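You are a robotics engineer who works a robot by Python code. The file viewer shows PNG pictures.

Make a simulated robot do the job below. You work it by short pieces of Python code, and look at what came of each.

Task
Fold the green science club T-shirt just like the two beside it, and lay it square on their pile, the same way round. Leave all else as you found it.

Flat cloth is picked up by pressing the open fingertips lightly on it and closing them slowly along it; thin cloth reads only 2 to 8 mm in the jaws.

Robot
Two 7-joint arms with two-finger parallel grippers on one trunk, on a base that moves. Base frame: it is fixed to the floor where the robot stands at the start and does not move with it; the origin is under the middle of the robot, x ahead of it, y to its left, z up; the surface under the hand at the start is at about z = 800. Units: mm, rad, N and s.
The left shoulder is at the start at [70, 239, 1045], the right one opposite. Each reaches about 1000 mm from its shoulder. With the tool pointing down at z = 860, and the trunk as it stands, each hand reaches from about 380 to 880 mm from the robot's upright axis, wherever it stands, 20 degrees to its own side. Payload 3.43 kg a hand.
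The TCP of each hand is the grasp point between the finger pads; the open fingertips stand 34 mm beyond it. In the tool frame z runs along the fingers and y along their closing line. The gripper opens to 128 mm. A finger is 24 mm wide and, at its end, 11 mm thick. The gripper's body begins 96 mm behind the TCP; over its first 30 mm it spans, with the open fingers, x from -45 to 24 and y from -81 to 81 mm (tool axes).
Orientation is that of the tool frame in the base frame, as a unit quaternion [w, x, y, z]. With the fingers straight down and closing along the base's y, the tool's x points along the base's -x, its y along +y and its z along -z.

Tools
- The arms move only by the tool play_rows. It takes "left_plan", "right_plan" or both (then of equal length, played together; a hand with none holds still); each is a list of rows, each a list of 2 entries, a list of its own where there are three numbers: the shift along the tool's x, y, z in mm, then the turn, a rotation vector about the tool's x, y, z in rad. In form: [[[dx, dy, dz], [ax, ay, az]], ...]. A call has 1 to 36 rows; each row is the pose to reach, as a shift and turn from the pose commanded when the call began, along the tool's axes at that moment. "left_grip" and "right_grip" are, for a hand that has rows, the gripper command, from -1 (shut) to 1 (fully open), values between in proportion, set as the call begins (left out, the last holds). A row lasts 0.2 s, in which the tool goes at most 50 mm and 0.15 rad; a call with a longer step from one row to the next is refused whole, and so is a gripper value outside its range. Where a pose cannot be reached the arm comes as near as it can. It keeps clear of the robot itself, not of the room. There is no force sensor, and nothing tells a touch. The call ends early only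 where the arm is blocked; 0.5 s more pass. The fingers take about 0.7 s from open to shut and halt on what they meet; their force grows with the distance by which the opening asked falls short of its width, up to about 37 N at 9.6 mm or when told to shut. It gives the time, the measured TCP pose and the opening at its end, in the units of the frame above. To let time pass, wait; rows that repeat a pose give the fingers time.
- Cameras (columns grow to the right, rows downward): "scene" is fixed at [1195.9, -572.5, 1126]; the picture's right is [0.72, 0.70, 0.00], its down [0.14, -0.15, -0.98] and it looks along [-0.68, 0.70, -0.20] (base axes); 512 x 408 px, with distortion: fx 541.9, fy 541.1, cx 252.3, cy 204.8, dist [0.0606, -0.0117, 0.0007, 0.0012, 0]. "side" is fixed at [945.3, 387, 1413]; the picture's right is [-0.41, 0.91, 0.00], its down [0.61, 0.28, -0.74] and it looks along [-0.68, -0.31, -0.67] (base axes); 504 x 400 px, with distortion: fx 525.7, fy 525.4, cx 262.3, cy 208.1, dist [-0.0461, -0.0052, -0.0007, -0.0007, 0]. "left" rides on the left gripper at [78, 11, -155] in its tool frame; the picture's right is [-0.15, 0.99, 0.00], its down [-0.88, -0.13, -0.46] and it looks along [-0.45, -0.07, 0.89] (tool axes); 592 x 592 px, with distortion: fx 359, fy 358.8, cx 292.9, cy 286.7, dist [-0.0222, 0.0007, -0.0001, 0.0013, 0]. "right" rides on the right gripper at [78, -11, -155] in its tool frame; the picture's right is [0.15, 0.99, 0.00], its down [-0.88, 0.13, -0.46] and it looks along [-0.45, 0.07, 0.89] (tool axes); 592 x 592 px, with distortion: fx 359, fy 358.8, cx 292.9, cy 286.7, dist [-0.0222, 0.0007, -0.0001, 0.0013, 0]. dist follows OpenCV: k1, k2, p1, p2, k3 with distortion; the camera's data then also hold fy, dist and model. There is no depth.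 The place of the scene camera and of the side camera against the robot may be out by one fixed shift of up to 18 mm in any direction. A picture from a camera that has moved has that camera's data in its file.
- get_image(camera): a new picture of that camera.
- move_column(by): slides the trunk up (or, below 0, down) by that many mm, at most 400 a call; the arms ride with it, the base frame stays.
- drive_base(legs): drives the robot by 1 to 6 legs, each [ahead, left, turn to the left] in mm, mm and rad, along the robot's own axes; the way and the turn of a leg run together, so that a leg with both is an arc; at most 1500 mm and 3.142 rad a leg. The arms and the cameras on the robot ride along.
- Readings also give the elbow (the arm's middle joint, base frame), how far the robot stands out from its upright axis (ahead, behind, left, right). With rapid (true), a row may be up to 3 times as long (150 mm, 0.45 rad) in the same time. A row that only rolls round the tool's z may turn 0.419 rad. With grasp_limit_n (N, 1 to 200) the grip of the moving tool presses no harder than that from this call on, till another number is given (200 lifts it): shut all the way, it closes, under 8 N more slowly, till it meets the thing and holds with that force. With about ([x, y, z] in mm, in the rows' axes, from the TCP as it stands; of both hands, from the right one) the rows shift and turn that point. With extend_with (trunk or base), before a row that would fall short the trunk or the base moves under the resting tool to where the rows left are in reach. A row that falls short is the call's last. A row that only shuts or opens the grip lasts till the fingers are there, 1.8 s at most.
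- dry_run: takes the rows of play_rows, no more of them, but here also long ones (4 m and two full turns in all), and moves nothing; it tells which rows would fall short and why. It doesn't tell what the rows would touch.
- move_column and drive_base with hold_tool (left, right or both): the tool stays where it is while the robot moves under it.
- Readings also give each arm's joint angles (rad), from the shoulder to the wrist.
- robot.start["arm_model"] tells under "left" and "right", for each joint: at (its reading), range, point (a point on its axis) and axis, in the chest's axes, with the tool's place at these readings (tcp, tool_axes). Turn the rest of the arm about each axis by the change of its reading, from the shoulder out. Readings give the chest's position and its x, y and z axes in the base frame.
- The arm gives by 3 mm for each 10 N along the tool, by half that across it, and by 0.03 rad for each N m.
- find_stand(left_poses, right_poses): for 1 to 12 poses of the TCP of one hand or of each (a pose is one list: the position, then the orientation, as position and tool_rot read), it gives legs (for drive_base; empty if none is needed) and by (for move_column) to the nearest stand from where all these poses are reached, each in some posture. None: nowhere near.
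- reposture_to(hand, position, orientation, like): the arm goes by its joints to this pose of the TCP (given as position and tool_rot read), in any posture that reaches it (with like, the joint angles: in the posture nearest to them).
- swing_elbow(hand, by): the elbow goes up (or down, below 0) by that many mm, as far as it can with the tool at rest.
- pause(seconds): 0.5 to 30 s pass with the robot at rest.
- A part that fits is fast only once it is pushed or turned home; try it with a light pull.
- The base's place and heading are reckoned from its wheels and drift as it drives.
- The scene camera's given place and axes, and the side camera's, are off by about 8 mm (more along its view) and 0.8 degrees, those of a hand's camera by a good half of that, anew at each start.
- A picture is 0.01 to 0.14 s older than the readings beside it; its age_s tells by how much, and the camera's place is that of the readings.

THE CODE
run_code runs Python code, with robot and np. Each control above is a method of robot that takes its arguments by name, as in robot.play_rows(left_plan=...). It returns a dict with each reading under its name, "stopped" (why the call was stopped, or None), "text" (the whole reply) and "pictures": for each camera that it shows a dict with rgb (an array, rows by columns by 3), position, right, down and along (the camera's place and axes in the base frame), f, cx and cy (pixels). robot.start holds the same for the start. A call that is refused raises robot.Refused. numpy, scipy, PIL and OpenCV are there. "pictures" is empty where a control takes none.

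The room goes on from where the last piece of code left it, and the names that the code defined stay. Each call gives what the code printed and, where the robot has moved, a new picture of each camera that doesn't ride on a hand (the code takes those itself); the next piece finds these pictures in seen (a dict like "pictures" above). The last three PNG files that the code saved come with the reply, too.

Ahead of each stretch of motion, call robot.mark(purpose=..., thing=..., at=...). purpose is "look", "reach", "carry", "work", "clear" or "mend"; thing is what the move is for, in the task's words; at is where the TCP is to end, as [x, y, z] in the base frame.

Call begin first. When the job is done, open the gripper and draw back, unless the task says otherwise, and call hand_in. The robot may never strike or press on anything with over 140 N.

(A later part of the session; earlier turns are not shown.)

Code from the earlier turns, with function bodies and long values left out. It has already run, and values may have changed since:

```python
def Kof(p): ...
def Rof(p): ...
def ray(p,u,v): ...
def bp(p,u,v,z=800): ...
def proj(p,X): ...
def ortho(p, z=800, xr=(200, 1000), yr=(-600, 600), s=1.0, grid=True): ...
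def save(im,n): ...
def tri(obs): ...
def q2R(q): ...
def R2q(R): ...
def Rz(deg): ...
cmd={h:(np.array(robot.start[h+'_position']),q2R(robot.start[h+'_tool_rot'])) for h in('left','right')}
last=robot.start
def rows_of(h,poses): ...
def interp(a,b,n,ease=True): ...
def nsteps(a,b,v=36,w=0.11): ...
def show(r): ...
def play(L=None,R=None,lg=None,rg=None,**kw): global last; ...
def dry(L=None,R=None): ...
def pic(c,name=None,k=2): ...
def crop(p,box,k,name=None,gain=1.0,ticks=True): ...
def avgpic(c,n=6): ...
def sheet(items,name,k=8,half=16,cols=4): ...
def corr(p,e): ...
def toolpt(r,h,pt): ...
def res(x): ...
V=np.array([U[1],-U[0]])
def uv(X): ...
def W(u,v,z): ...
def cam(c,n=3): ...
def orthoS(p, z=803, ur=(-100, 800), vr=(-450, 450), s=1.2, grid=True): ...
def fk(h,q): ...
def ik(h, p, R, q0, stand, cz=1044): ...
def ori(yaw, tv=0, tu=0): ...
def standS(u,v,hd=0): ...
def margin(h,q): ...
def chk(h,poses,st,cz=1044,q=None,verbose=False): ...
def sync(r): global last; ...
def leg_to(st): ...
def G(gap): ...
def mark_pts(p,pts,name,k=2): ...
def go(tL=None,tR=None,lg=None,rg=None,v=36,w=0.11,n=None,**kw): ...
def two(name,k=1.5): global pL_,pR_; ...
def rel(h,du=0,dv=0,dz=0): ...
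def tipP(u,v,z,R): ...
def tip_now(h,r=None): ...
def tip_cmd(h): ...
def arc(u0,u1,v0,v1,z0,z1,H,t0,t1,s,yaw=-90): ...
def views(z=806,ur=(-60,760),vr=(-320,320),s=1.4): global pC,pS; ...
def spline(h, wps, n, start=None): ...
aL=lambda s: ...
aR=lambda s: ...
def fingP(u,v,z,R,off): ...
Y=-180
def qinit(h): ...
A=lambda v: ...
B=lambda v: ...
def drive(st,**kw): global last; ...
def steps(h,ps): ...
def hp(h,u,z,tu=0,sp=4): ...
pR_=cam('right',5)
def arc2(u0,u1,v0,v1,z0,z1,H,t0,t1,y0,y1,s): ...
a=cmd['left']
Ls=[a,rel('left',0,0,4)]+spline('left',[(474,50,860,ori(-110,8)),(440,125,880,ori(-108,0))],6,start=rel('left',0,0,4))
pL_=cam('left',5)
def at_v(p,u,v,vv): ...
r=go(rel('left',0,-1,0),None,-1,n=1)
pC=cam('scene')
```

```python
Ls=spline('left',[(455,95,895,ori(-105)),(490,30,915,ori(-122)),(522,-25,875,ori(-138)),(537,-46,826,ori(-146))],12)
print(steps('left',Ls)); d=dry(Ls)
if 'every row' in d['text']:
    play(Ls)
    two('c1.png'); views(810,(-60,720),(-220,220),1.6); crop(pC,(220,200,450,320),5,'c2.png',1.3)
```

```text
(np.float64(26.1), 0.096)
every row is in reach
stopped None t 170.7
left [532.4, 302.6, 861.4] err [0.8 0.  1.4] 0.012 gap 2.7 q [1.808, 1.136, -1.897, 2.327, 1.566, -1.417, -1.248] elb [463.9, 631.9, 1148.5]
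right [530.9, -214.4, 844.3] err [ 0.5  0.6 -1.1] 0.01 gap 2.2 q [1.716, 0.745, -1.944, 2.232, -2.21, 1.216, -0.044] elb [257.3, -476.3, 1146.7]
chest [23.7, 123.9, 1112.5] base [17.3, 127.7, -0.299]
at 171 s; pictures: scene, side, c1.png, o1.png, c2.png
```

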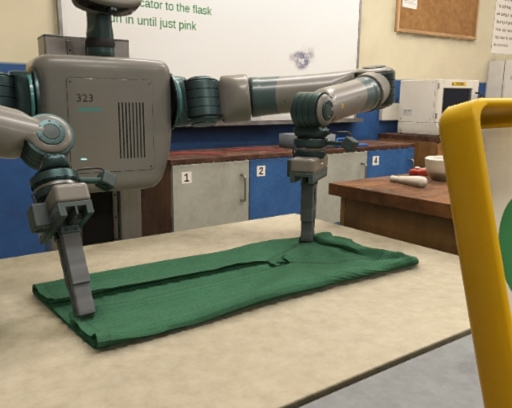

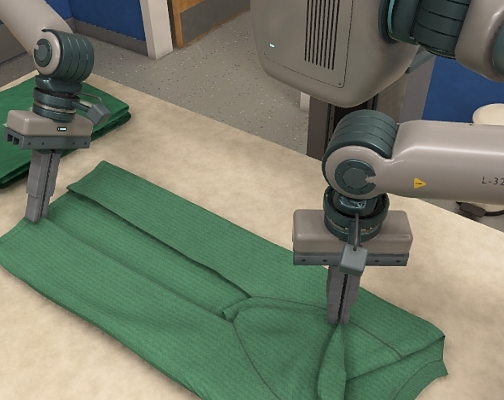

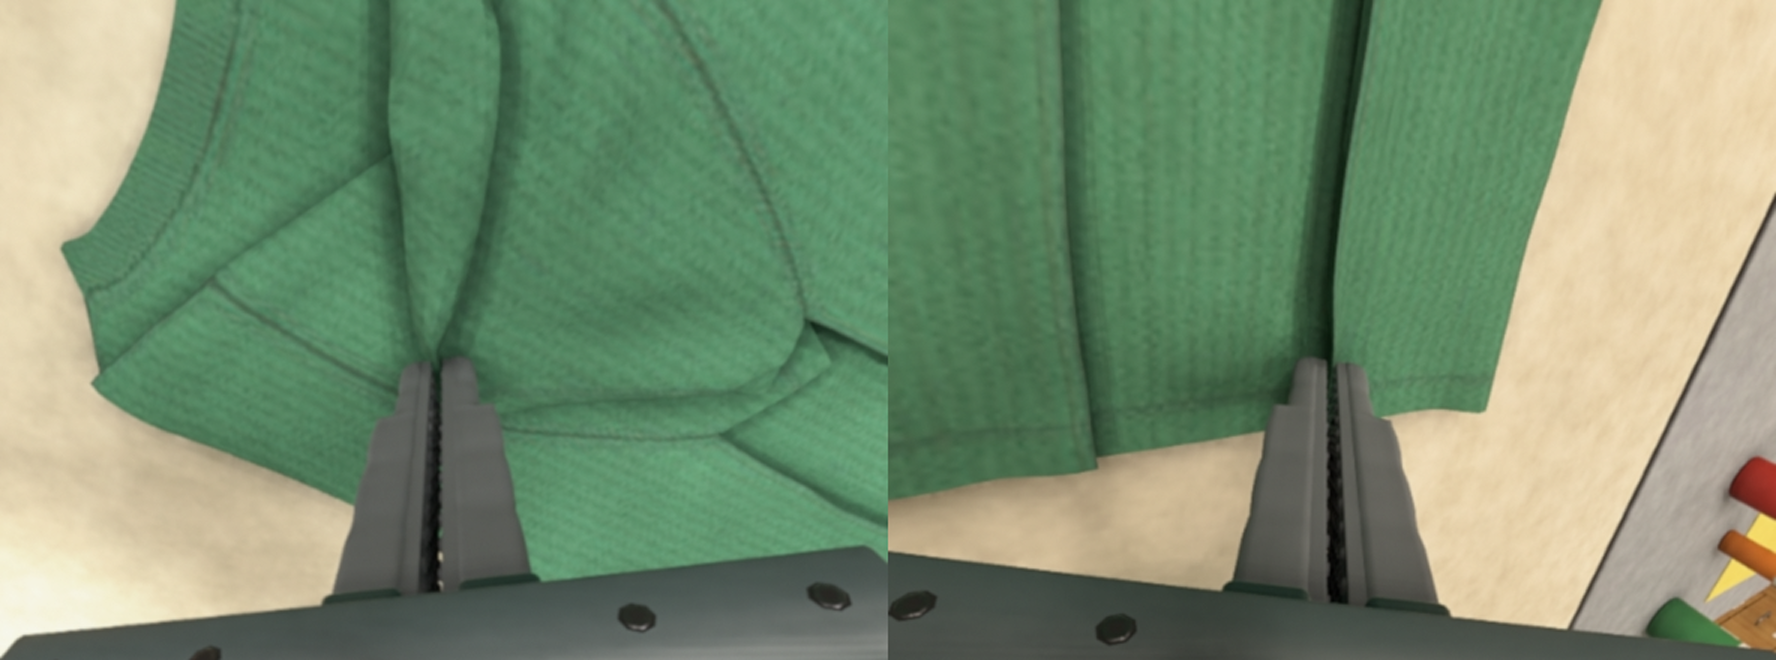

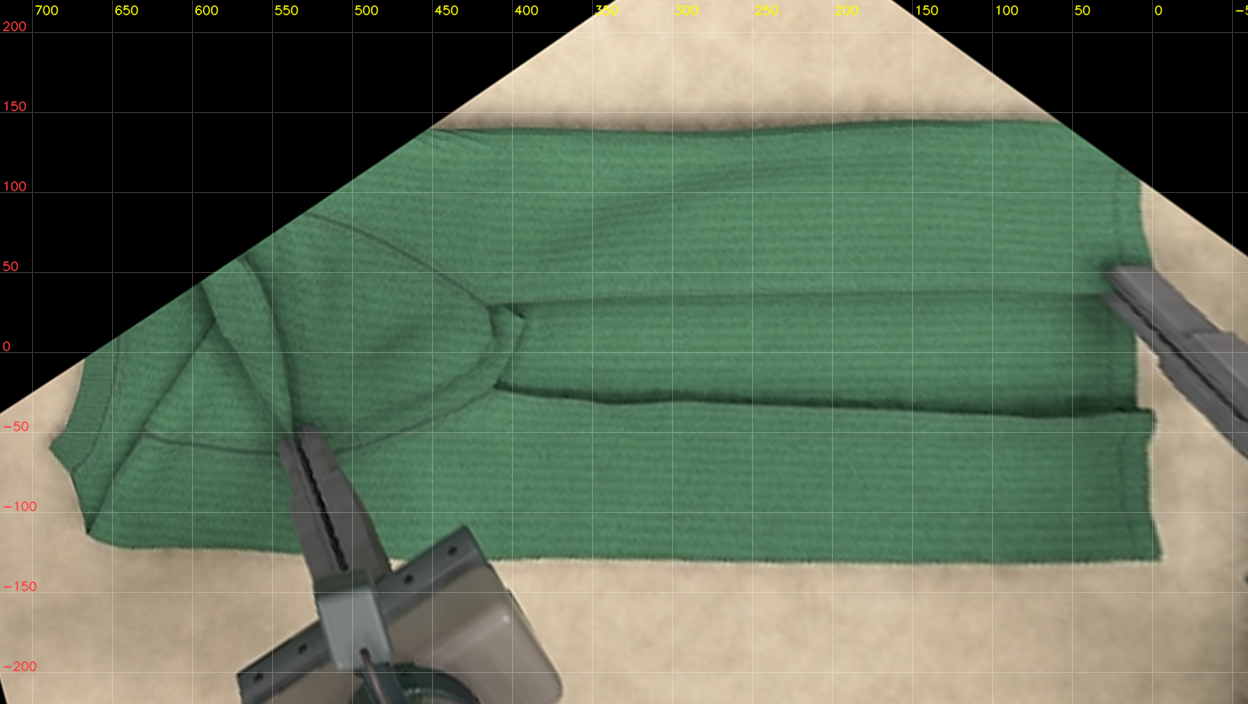

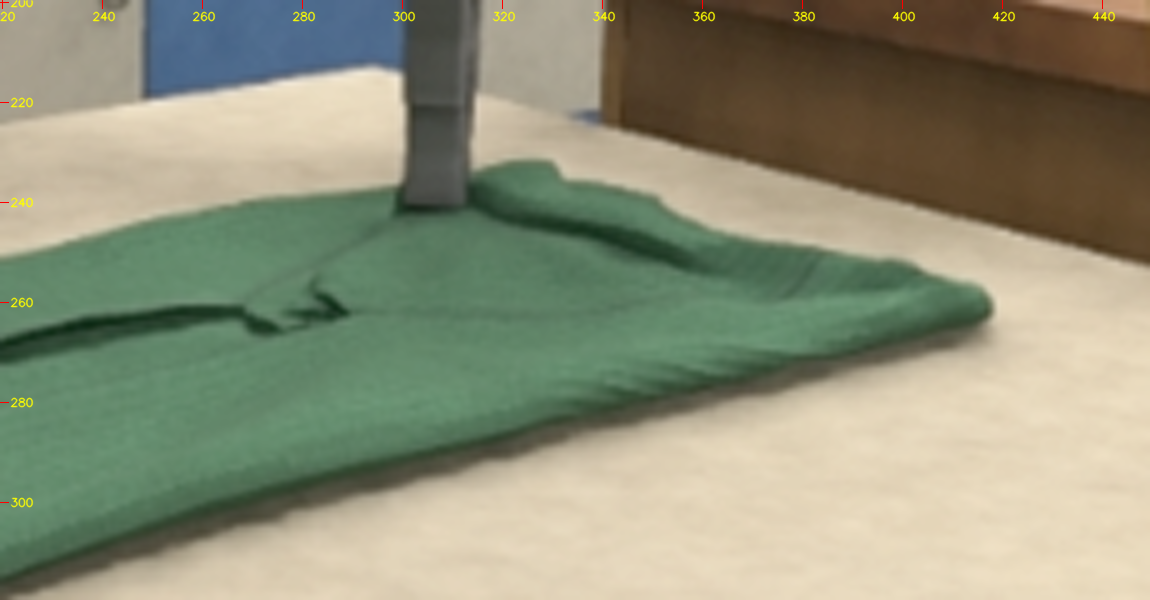

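```python
robot.mark(purpose='clear',thing='far side of the green T-shirt',at=W(537,-44,885).tolist())
Ls=[tipP(537,-46,826,ori(-146)),tipP(538,-47,830,ori(-146)),tipP(538,-44,845,ori(-146)),tipP(536,-30,862,ori(-146))]
Rs=[tipP(26,53,819,ori(-90,30)),tipP(26,50,823,ori(-90,29)),tipP(27,40,840,ori(-92,24)),tipP(30,25,868,ori(-97,18))]
play(Ls,Rs,G(28),G(20))
robot.mark(purpose='mend',thing='far sleeve of the green T-shirt',at=W(625,-8,848).tolist())
Ls=spline('left',[(530,20,850,ori(-148)),(532,38,817,ori(-150))],4)+[tipP(u,v,z,ori(-150)) for u,v,z in((546,33,814),(562,27,813.5),(578,21,813),(594,15,812),(610,9,811),(622,4,813),(620,4,842),(590,10,880))]
Rs=spline('right',[(36,-20,895,ori(-135,5)),(40,-100,885,ori(-175))],12)
print(steps('left',Ls),steps('right',Rs)); d=dry(Ls,Rs)
if 'every row' in d['text']:
    play(Ls,Rs,G(2),G(36))
    two('c1.png'); views(810,(-60,720),(-220,220),1.6); crop(pC,(10,200,450,370),3,'c2.png',1.3)
```

```text
stopped None t 172.1
left [547.6, 298.1, 898.0] err [ 0.4 -0.9  2. ] 0.012 gap 27.7 q [1.857, 1.121, -1.852, 2.274, 1.653, -1.47, -1.292] elb [465.5, 624.7, 1168.8]
right [509.8, -206.5, 899.7] err [-0.   1.1 -0.6] 0.008 gap 20.3 q [1.836, 0.733, -1.871, 2.175, -1.798, 1.276, -0.099] elb [251.2, -476.6, 1193.6]
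chest [24.2, 124.1, 1113.3] base [17.3, 127.7, -0.299]
(np.float64(48.8), 0.022) (np.float64(14.3), 0.143)
every row is in reach
stopped None t 175.2
left [595.1, 345.5, 914.3] err [-0.3 -0.4  0.3] 0.013 gap 0.2 q [1.874, 1.194, -1.826, 2.119, 1.682, -1.536, -1.585] elb [441.3, 647.7, 1158.1]
right [397.9, -177.9, 918.5] err [-0.5  1.4 -0.5] 0.006 gap 36.5 q [1.916, 0.749, -1.855, 2.297, -1.415, 1.367, 1.279] elb [242.6, -475.6, 1216.1]
chest [24.1, 124.0, 1111.2] base [17.3, 127.6, -0.299]
at 175 s; pictures: scene, side, c1.png, o1.png, c2.png
```

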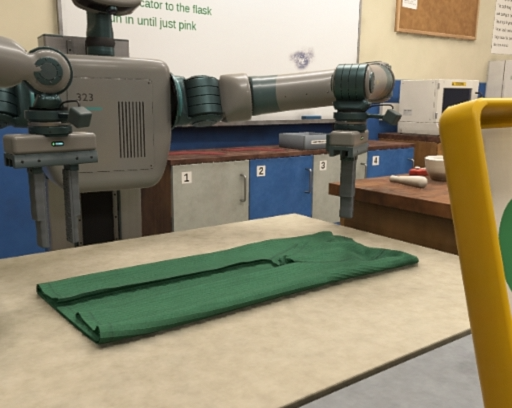

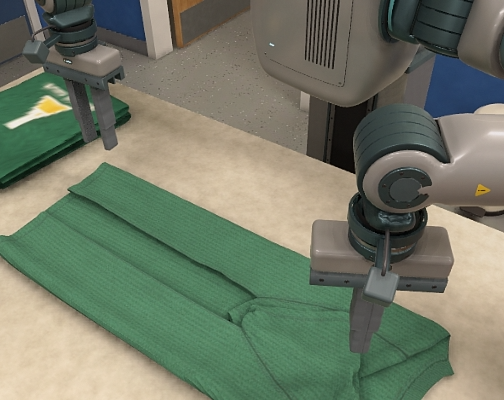

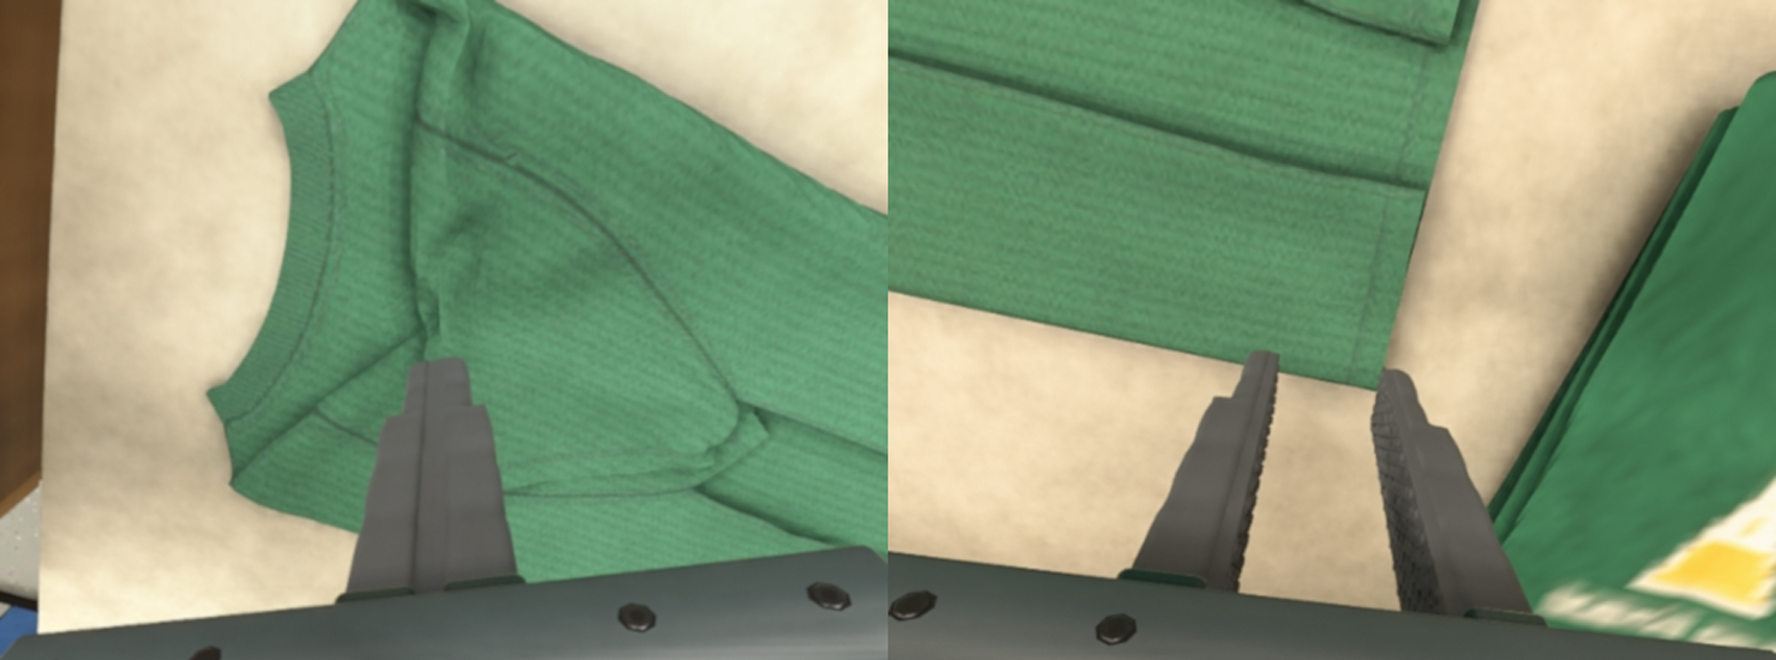

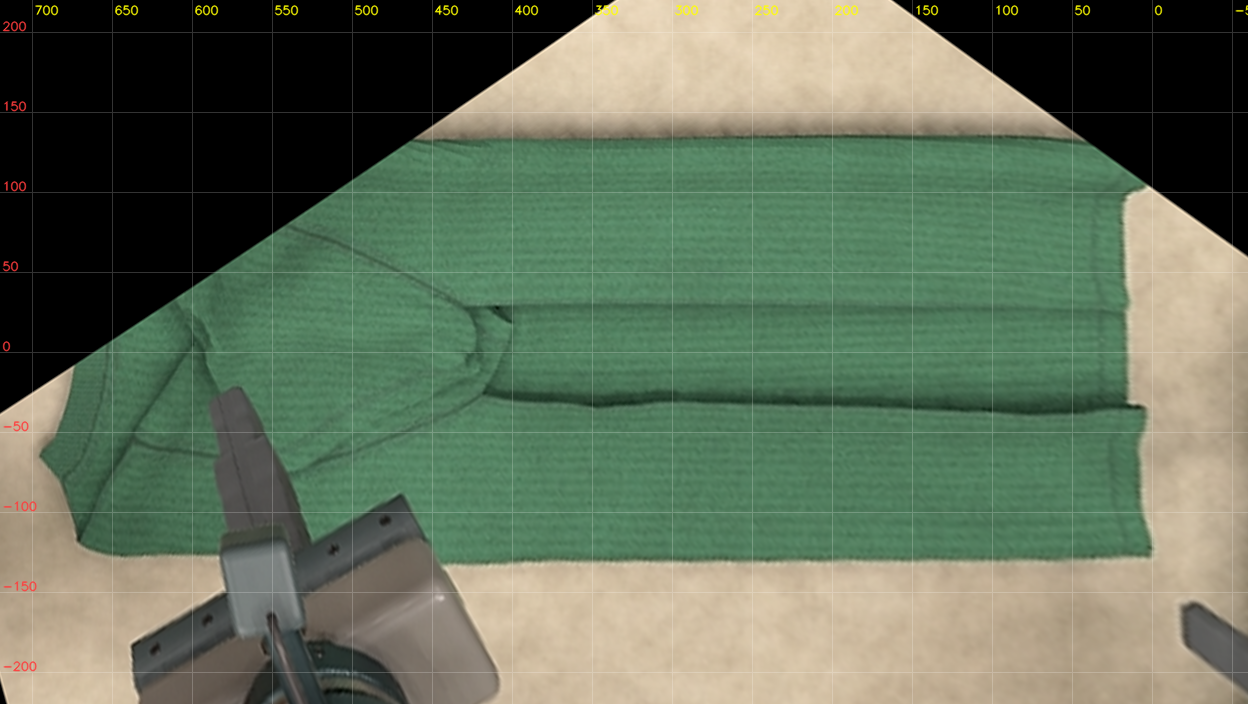

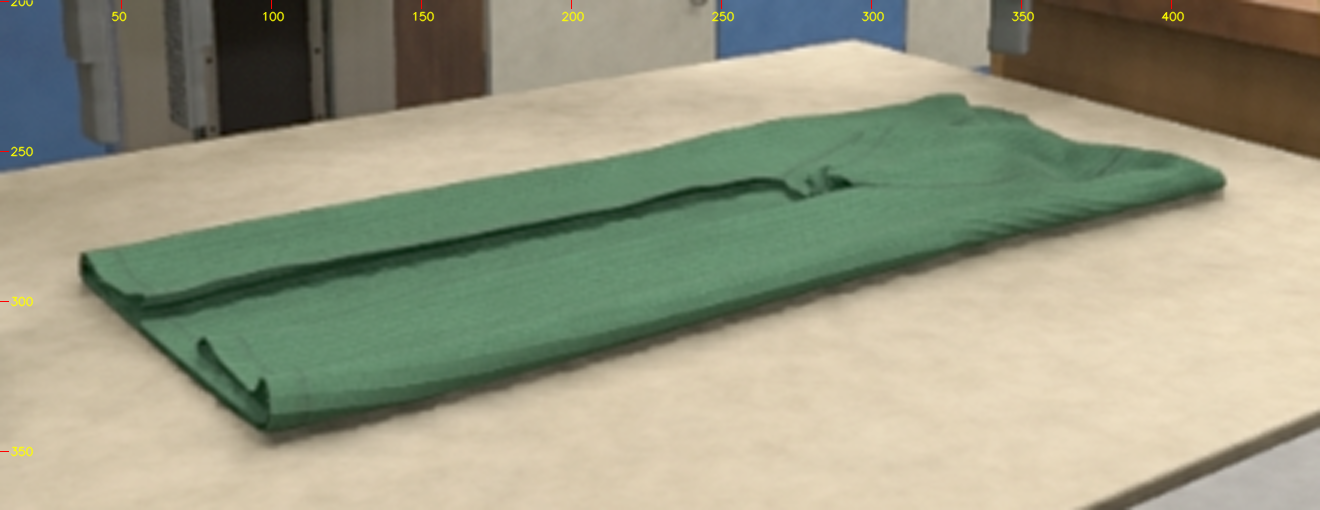

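```python
robot.mark(purpose='reach',thing='hem of the green T-shirt',at=W(28,106,838).tolist())
n=16
Ls=spline('left',[(300,115,900,ori(-172)),(28,108,858,ori(Y,0,4.5))],n)
Rs=spline('right',[(28,-100,858,ori(Y,0,4.5))],n)
print(steps('left',Ls),steps('right',Rs)); d=dry(Ls+[tipP(28,108,800,ori(Y,0,4.5))],Rs+[tipP(28,-100,800,ori(Y,0,4.5))])
if 'every row' in d['text']:
    play(Ls,Rs,G(38),G(38))
    two('c1.png')
    save(np.hstack([orthoS(pL_,808,(-60,140),(-200,200),2.5),orthoS(pR_,808,(-60,140),(-200,200),2.5)]),'o1.png')
    print(tip_now('left'),tip_now('right'))
```

```text
(np.float64(43.4), 0.056) (np.float64(2.4), 0.009)
every row is in reach
stopped None t 179.6
left [595.9, -229.3, 896.3] err [-5.4 -2.1  4.4] 0.011 gap 38.0 q [1.7, -0.248, -1.766, 0.89, 1.78, -1.541, -1.899] elb [503.5, 83.7, 1155.9]
right [395.8, -192.2, 890.2] err [-0.3  1.6 -1.7] 0.005 gap 38.4 q [1.855, 0.827, -1.873, 2.304, -1.473, 1.299, 1.302] elb [220.7, -494.3, 1190.6]
chest [24.7, 121.1, 1111.7] base [17.3, 127.7, -0.299]
[ 24.9 103.1 862.4] [  29.6 -100.4  856.3]
at 180 s; pictures: scene, side, c1.png, o1.png
```

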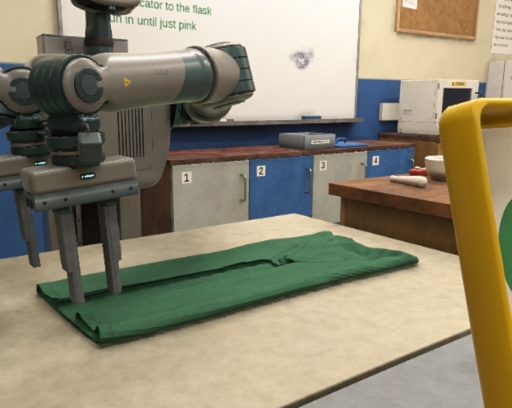

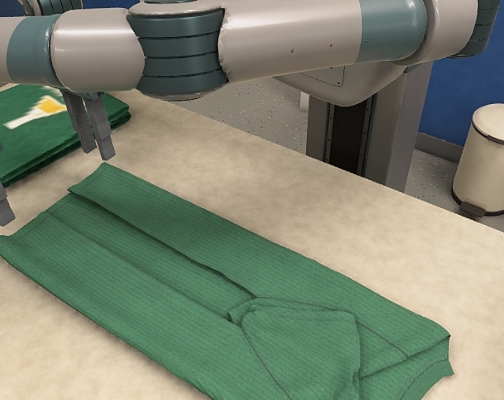

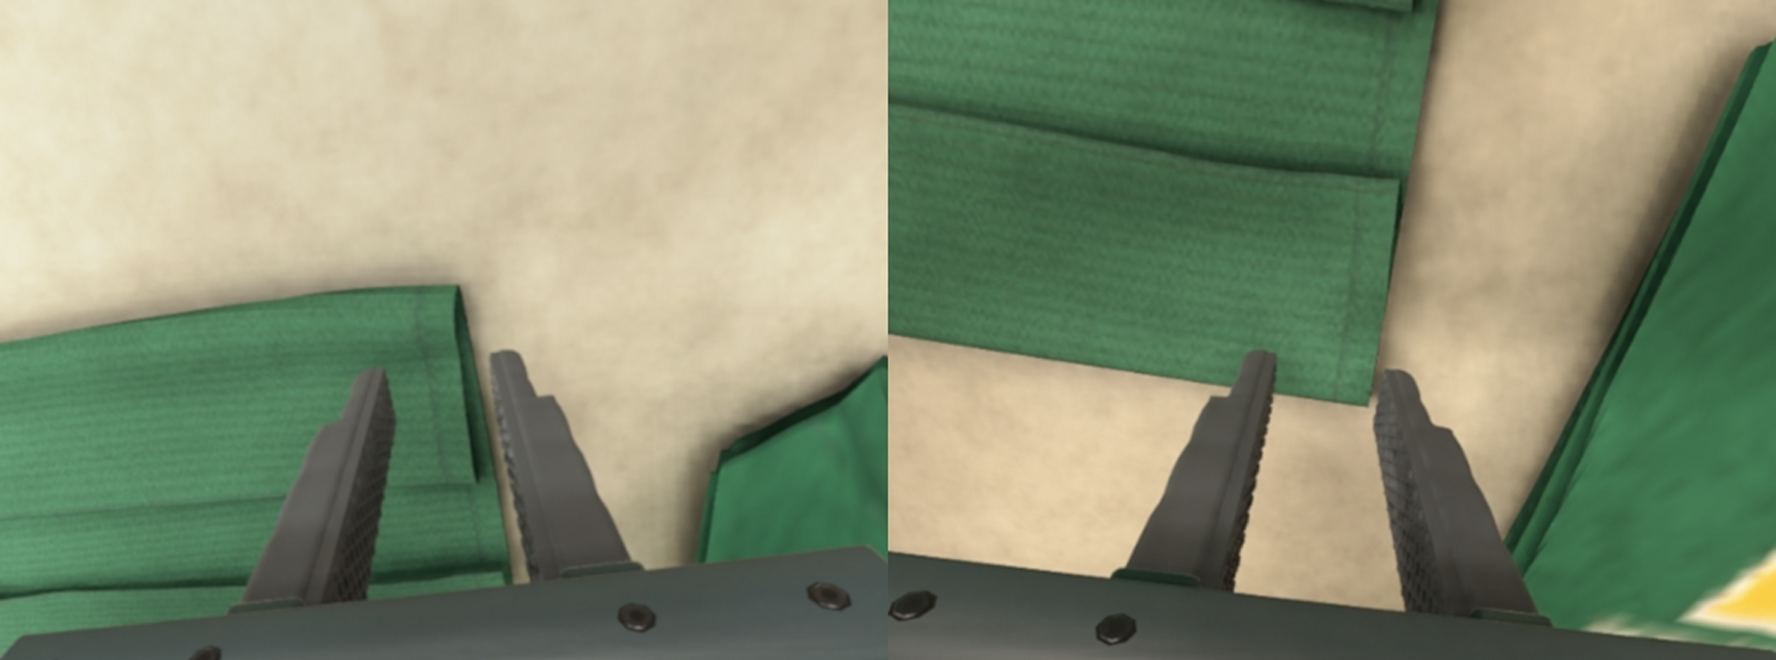

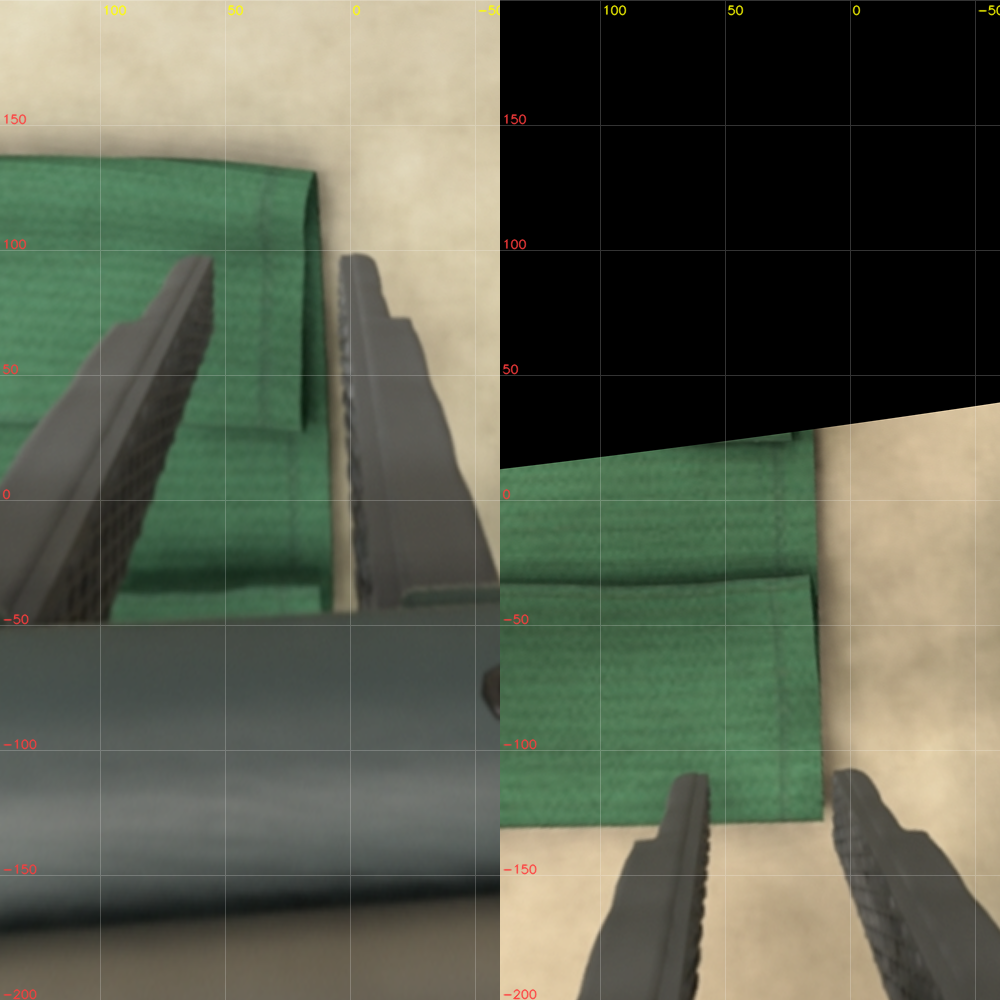

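```python
cmd['left']=(np.array(last['left_position'])+[1,0.3,-1.0],q2R(last['left_tool_rot']))
cmd['right']=(cmd['right'][0]+[0,1,-1],cmd['right'][1])
R45=ori(Y,0,4.5)
def pin(gap,ui,v,z,R): return fingP(ui+5.5,v,z,R,-(gap/2+5.5))   # ui: inner face of the finger on the +u side
a,b=pin(38,47,104,802.5,R45),pin(38,47,-99,802.5,R45)
print(uv(a[0]+a[1].apply([0,24.5,34])),(a[0]+a[1].apply([0,24.5,34]))[2])
go(a,b,v=16); print(tip_now('left'),tip_now('right')); two('c0.png')
robot.mark(purpose='work',thing='hem half of the green T-shirt',at=W(640,104,865).tolist())
for g in (29,20,12):
    go(pin(g,46.5,104,802.5-(38-g)*0.03,R45),pin(g,46.5,-99,802.5-(38-g)*0.03,R45),G(g),G(g),n=1)
r=go(pin(7,46.5,104,802,R45),pin(7,46.5,-99,802,R45),-1,-1,n=2)
two('c1.png'); print(tip_now('left'),tip_now('right'))
```

```text
[  3.651 104.   ] 798.6555043093356
stopped None t 180.9
left [596.3, -225.3, 837.5] err [-1.1  1.2  3. ] 0.002 gap 37.8 q [1.611, -0.251, -1.794, 0.88, 1.726, -1.492, -1.89] elb [504.5, 79.1, 1118.7]
right [394.8, -191.8, 838.5] err [-2.3  2.1  4. ] 0.009 gap 38.1 q [1.773, 0.813, -1.937, 2.295, -1.6, 1.239, 1.326] elb [228.3, -494.6, 1165.1]
chest [22.1, 122.3, 1109.6] base [17.4, 127.7, -0.299]
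[ 29.1 102.7 803.6] [  29.7 -101.3  804.6]
stopped None t 182.7
left [596.6, -222.0, 835.8] err [-1.5  0.6  1.2] 0.004 gap 28.7 q [1.614, -0.239, -1.792, 0.901, 1.724, -1.492, -1.881] elb [509.6, 86.9, 1117.1]
right [396.1, -189.4, 838.7] err [-1.6  0.5  4.1] 0.006 gap 31.9 q [1.768, 0.803, -1.934, 2.295, -1.602, 1.239, 1.332] elb [234.3, -492.4, 1159.6]
chest [22.3, 121.9, 1109.2] base [17.4, 127.7, -0.299]
stopped None t 184.2
left [595.8, -216.9, 836.4] err [-3.   1.2  1.8] 0.007 gap 20.2 q [1.616, -0.225, -1.791, 0.923, 1.721, -1.492, -1.871] elb [511.9, 93.7, 1123.7]
right [396.7, -183.6, 837.3] err [-1.7  1.9  2.7] 0.01 gap 19.9 q [1.763, 0.796, -1.93, 2.297, -1.607, 1.234, 1.344] elb [233.9, -488.7, 1161.4]
chest [22.5, 122.0, 1109.2] base [17.3, 127.7, -0.299]
stopped None t 185.3
left [597.9, -214.1, 837.6] err [-1.5  0.1  2.9] 0.007 gap 12.5 q [1.62, -0.216, -1.806, 0.939, 1.731, -1.478, -1.868] elb [515.6, 92.8, 1126.3]
right [398.5, -180.7, 837.2] err [-0.6  0.9  2.5] 0.005 gap 12.4 q [1.756, 0.782, -1.93, 2.293, -1.613, 1.234, 1.356] elb [240.3, -485.8, 1162.4]
chest [23.0, 122.3, 1113.9] base [17.3, 127.6, -0.299]
stopped None t 186.6
left [597.8, -212.5, 837.8] err [-2.  -0.8  2.6] 0.006 gap 4.8 q [1.62, -0.208, -1.805, 0.953, 1.73, -1.478, -1.866] elb [513.9, 100.8, 1125.6]
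right [398.4, -179.3, 837.2] err [-1.1 -0.2  2. ] 0.011 gap 3.9 q [1.754, 0.78, -1.929, 2.299, -1.62, 1.23, 1.365] elb [243.6, -487.7, 1161.0]
chest [23.1, 122.4, 1113.9] base [17.4, 127.7, -0.299]
[ 42.1 102.  803.9] [ 43.  -99.8 803.3]
at 187 s; pictures: scene, side, c0.png, c1.png
```

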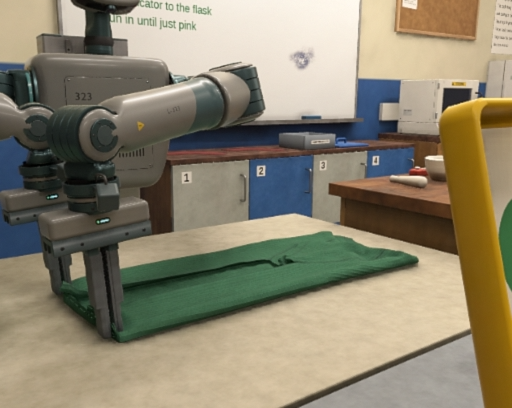

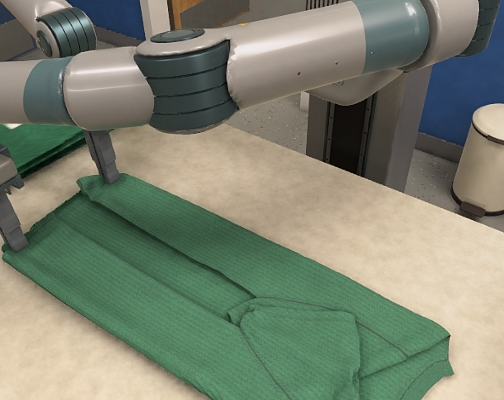

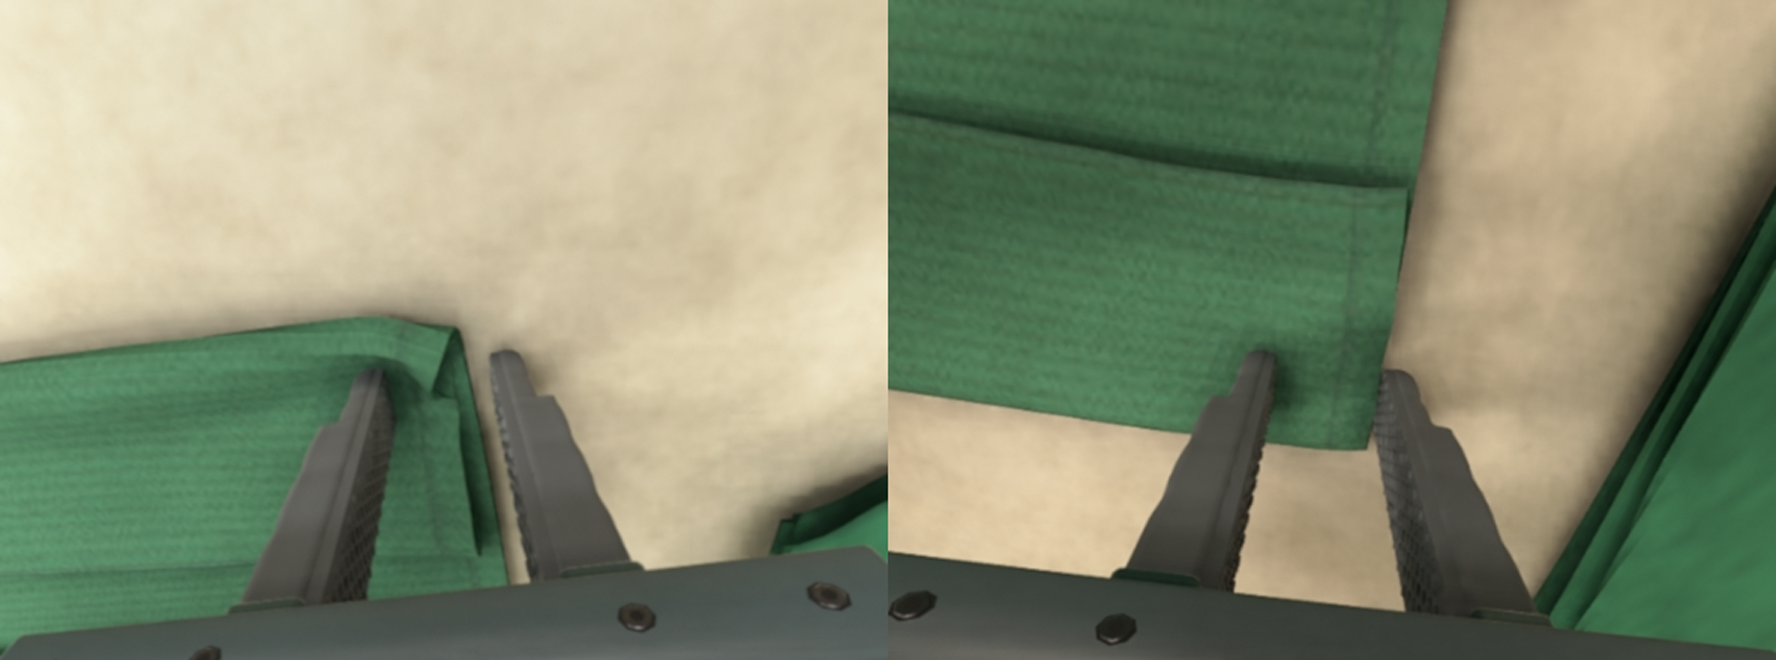

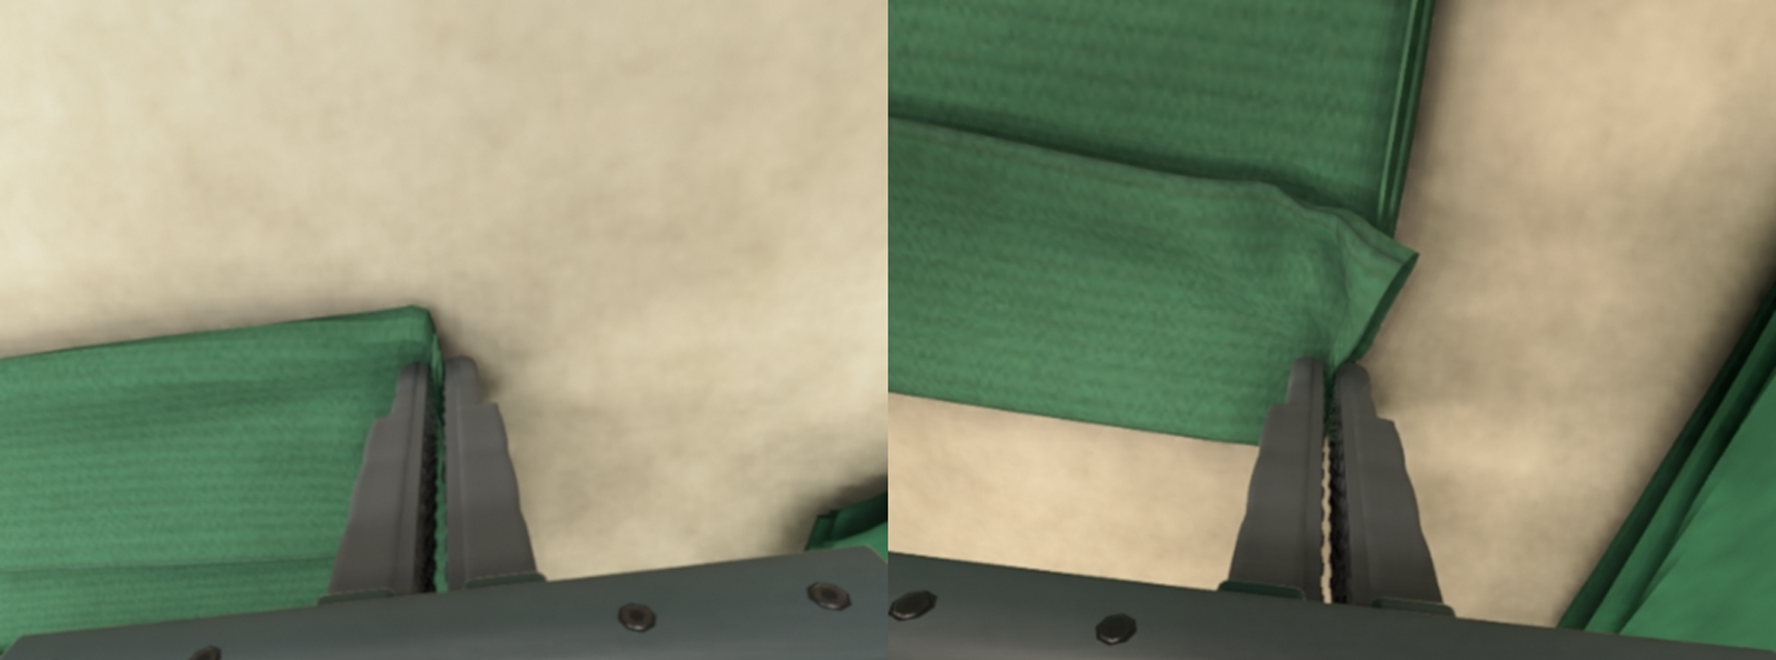

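```python
def hq(h,u,z,tu=0): return tipP(u,106 if h=='left' else -100,z,ori(Y,0,tu))
th=np.radians([3,8,14,21,28,35,42,49,56,63,70,76,81,84]); A=[(335-290*np.cos(t),803+265*np.sin(t),4.5*(1-t/1.47)) for t in th]
Ls=[hq('left',*a) for a in A]; Rs=[hq('right',*a) for a in A]
print(steps('left',Ls)); d=dry(Ls,Rs)
if 'every row' in d['text']:
    r=play(Ls,Rs)
    if r['left_finger_gap']>1.5 and r['right_finger_gap']>1.5 and not r['stopped']:
        drive(standS(305,-526,12),hold_tool='both')
    print(tip_now('left'),tip_now('right'))
    two('c1.png'); pC=cam('scene'); crop(pC,(120,70,440,330),3,'c2.png',1.3)
```

```text
(np.float64(35.1), 0.007)
every row is in reach
stopped None t 190.8
left [643.5, 49.6, 1100.9] err [-0.8  0.8  0.4] 0.006 gap 4.7 q [1.981, 0.44, -1.595, 1.518, 1.936, -1.738, -1.901] elb [556.3, 369.1, 1271.3]
right [439.8, 81.1, 1099.6] err [-1.1 -0.8 -0.9] 0.011 gap 3.8 q [2.176, 0.117, -1.59, 1.85, -0.983, 1.457, 1.566] elb [352.3, -245.6, 1356.9]
chest [24.1, 123.4, 1113.6] base [17.3, 127.7, -0.299]
stopped None t 194.3
left [643.9, 47.5, 1100.6] err [-0.4 -1.3  0.1] 0.004 gap 4.7 q [1.967, -0.091, -1.564, 1.073, 1.934, -1.728, -2.155] elb [475.0, 335.1, 1273.4]
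right [440.6, 79.0, 1101.7] err [-0.3 -2.9  1.2] 0.006 gap 3.8 q [2.246, 0.517, -1.67, 2.128, -0.948, 1.477, 1.763] elb [420.1, -256.6, 1353.3]
chest [27.6, 146.4, 1111.5] base [22.4, 144.7, 0.044]
[ 303.3  105.7 1066.6] [ 301.9  -99.9 1067.7]
at 194 s; pictures: scene, side, c1.png, c2.png
```

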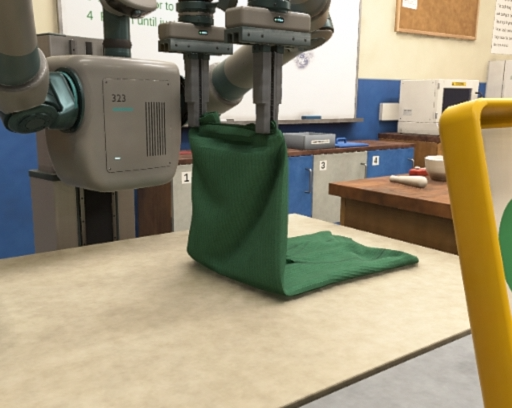

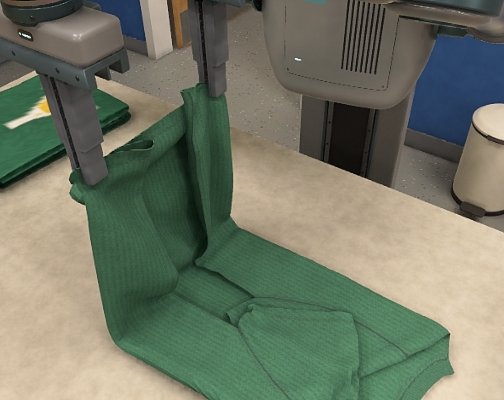

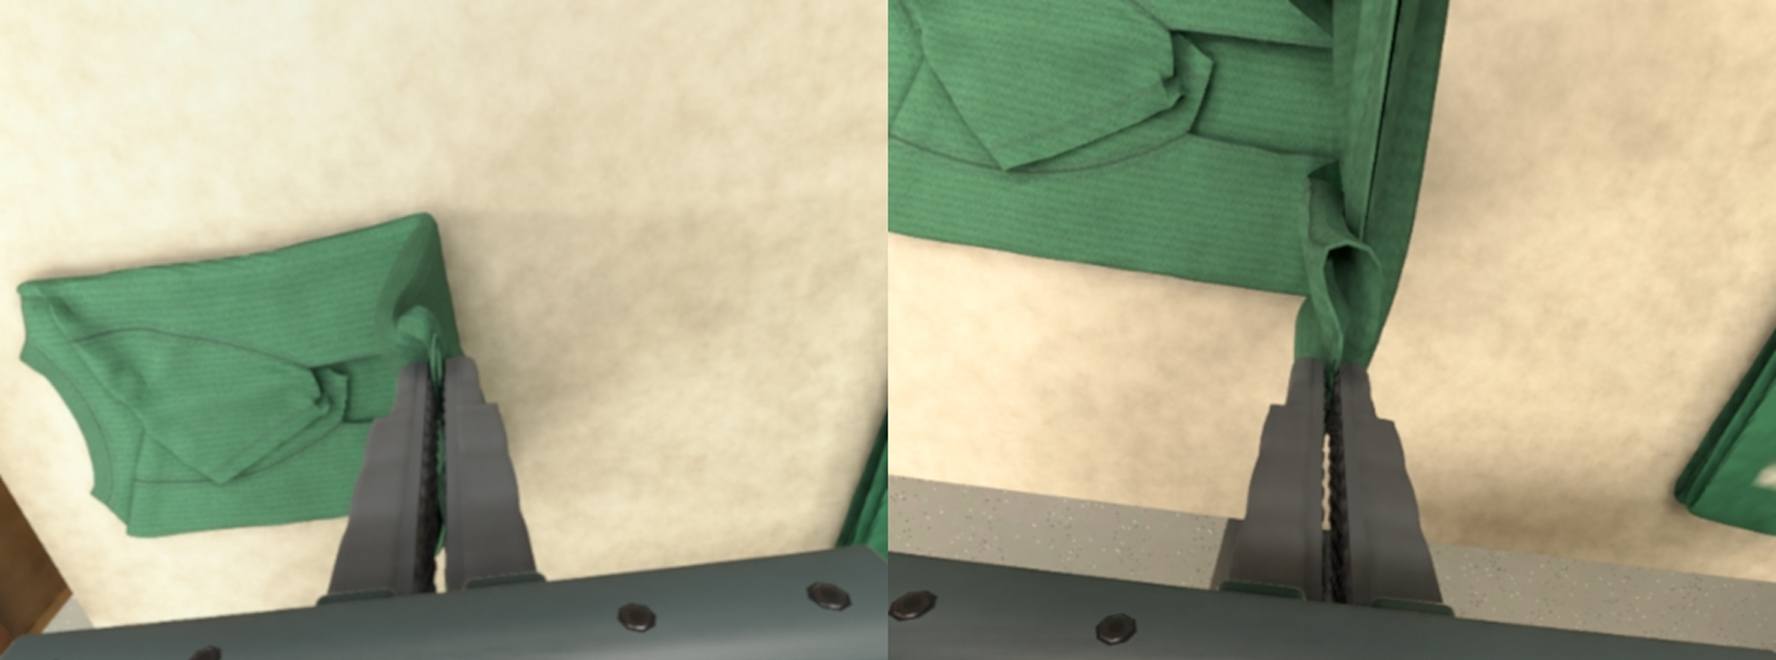

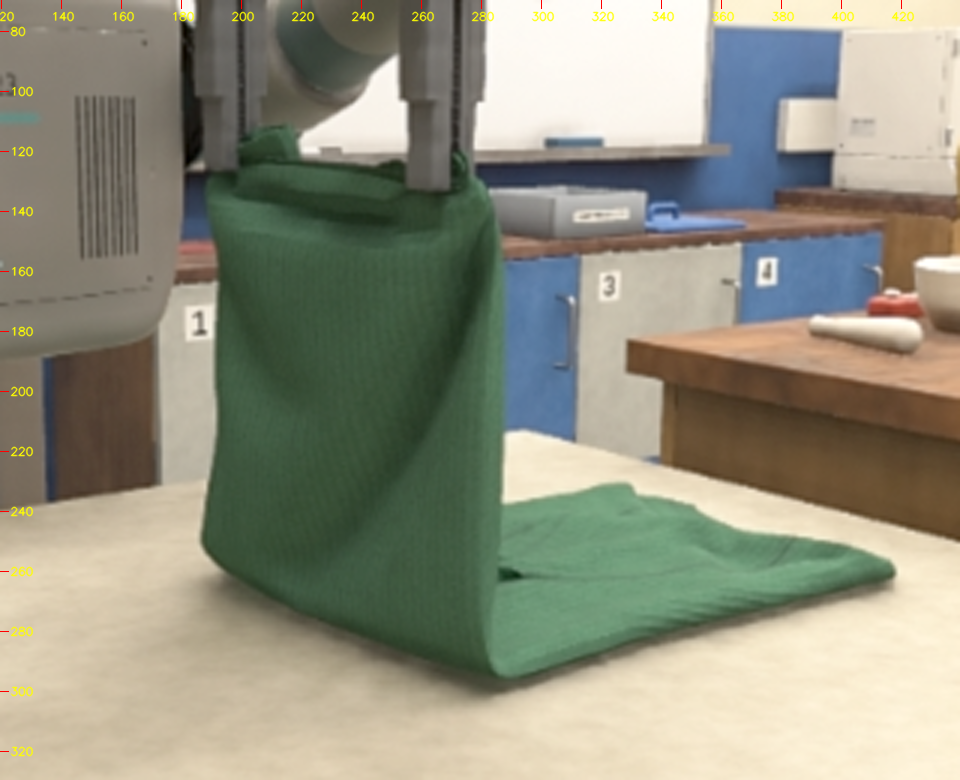

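```python
def hq(h,u,z,tu=0,dv=0): return tipP(u,(109 if h=='left' else -103)+dv,z,ori(Y,0,tu))
A=[(318,1073),(348,1077),(382,1073),(418,1059),(453,1036),(487,1007),(519,975),(548,942),(574,909),(595,880),(611,857),(621,841),(625,834)]
Ls=[hq('left',u,z,0,4*(u-305)/320) for u,z in A]; Rs=[hq('right',u,z,0,4*(u-305)/320) for u,z in A]
print(steps('left',Ls)); d=dry(Ls,Rs)
if 'every row' in d['text']:
    r=play(Ls,Rs); print(tip_now('left'),tip_now('right'))
    two('c1.png'); views(815,(250,760),(-220,220),2); crop(pC,(180,190,450,330),4,'c2.png',1.3)
```

```text
(np.float64(45.3), 0.0)
every row is in reach
stopped None t 197.5
left [700.5, 363.0, 868.6] err [-2.1 -0.9  0.6] 0.004 gap 4.7 q [1.653, 0.536, -1.716, 1.468, 1.651, -1.475, -2.429] elb [459.2, 597.6, 1137.0]
right [493.7, 396.8, 869.2] err [ 0.3 -1.1  1.2] 0.005 gap 3.8 q [1.862, -0.271, -1.902, 1.456, -1.227, 1.213, 1.827] elb [487.1, 75.9, 1216.3]
chest [27.4, 149.1, 1109.6] base [22.4, 144.7, 0.044]
[623.7 111.  834.6] [624.  -98.5 835.2]
at 198 s; pictures: scene, side, c1.png, o1.png, c2.png
```

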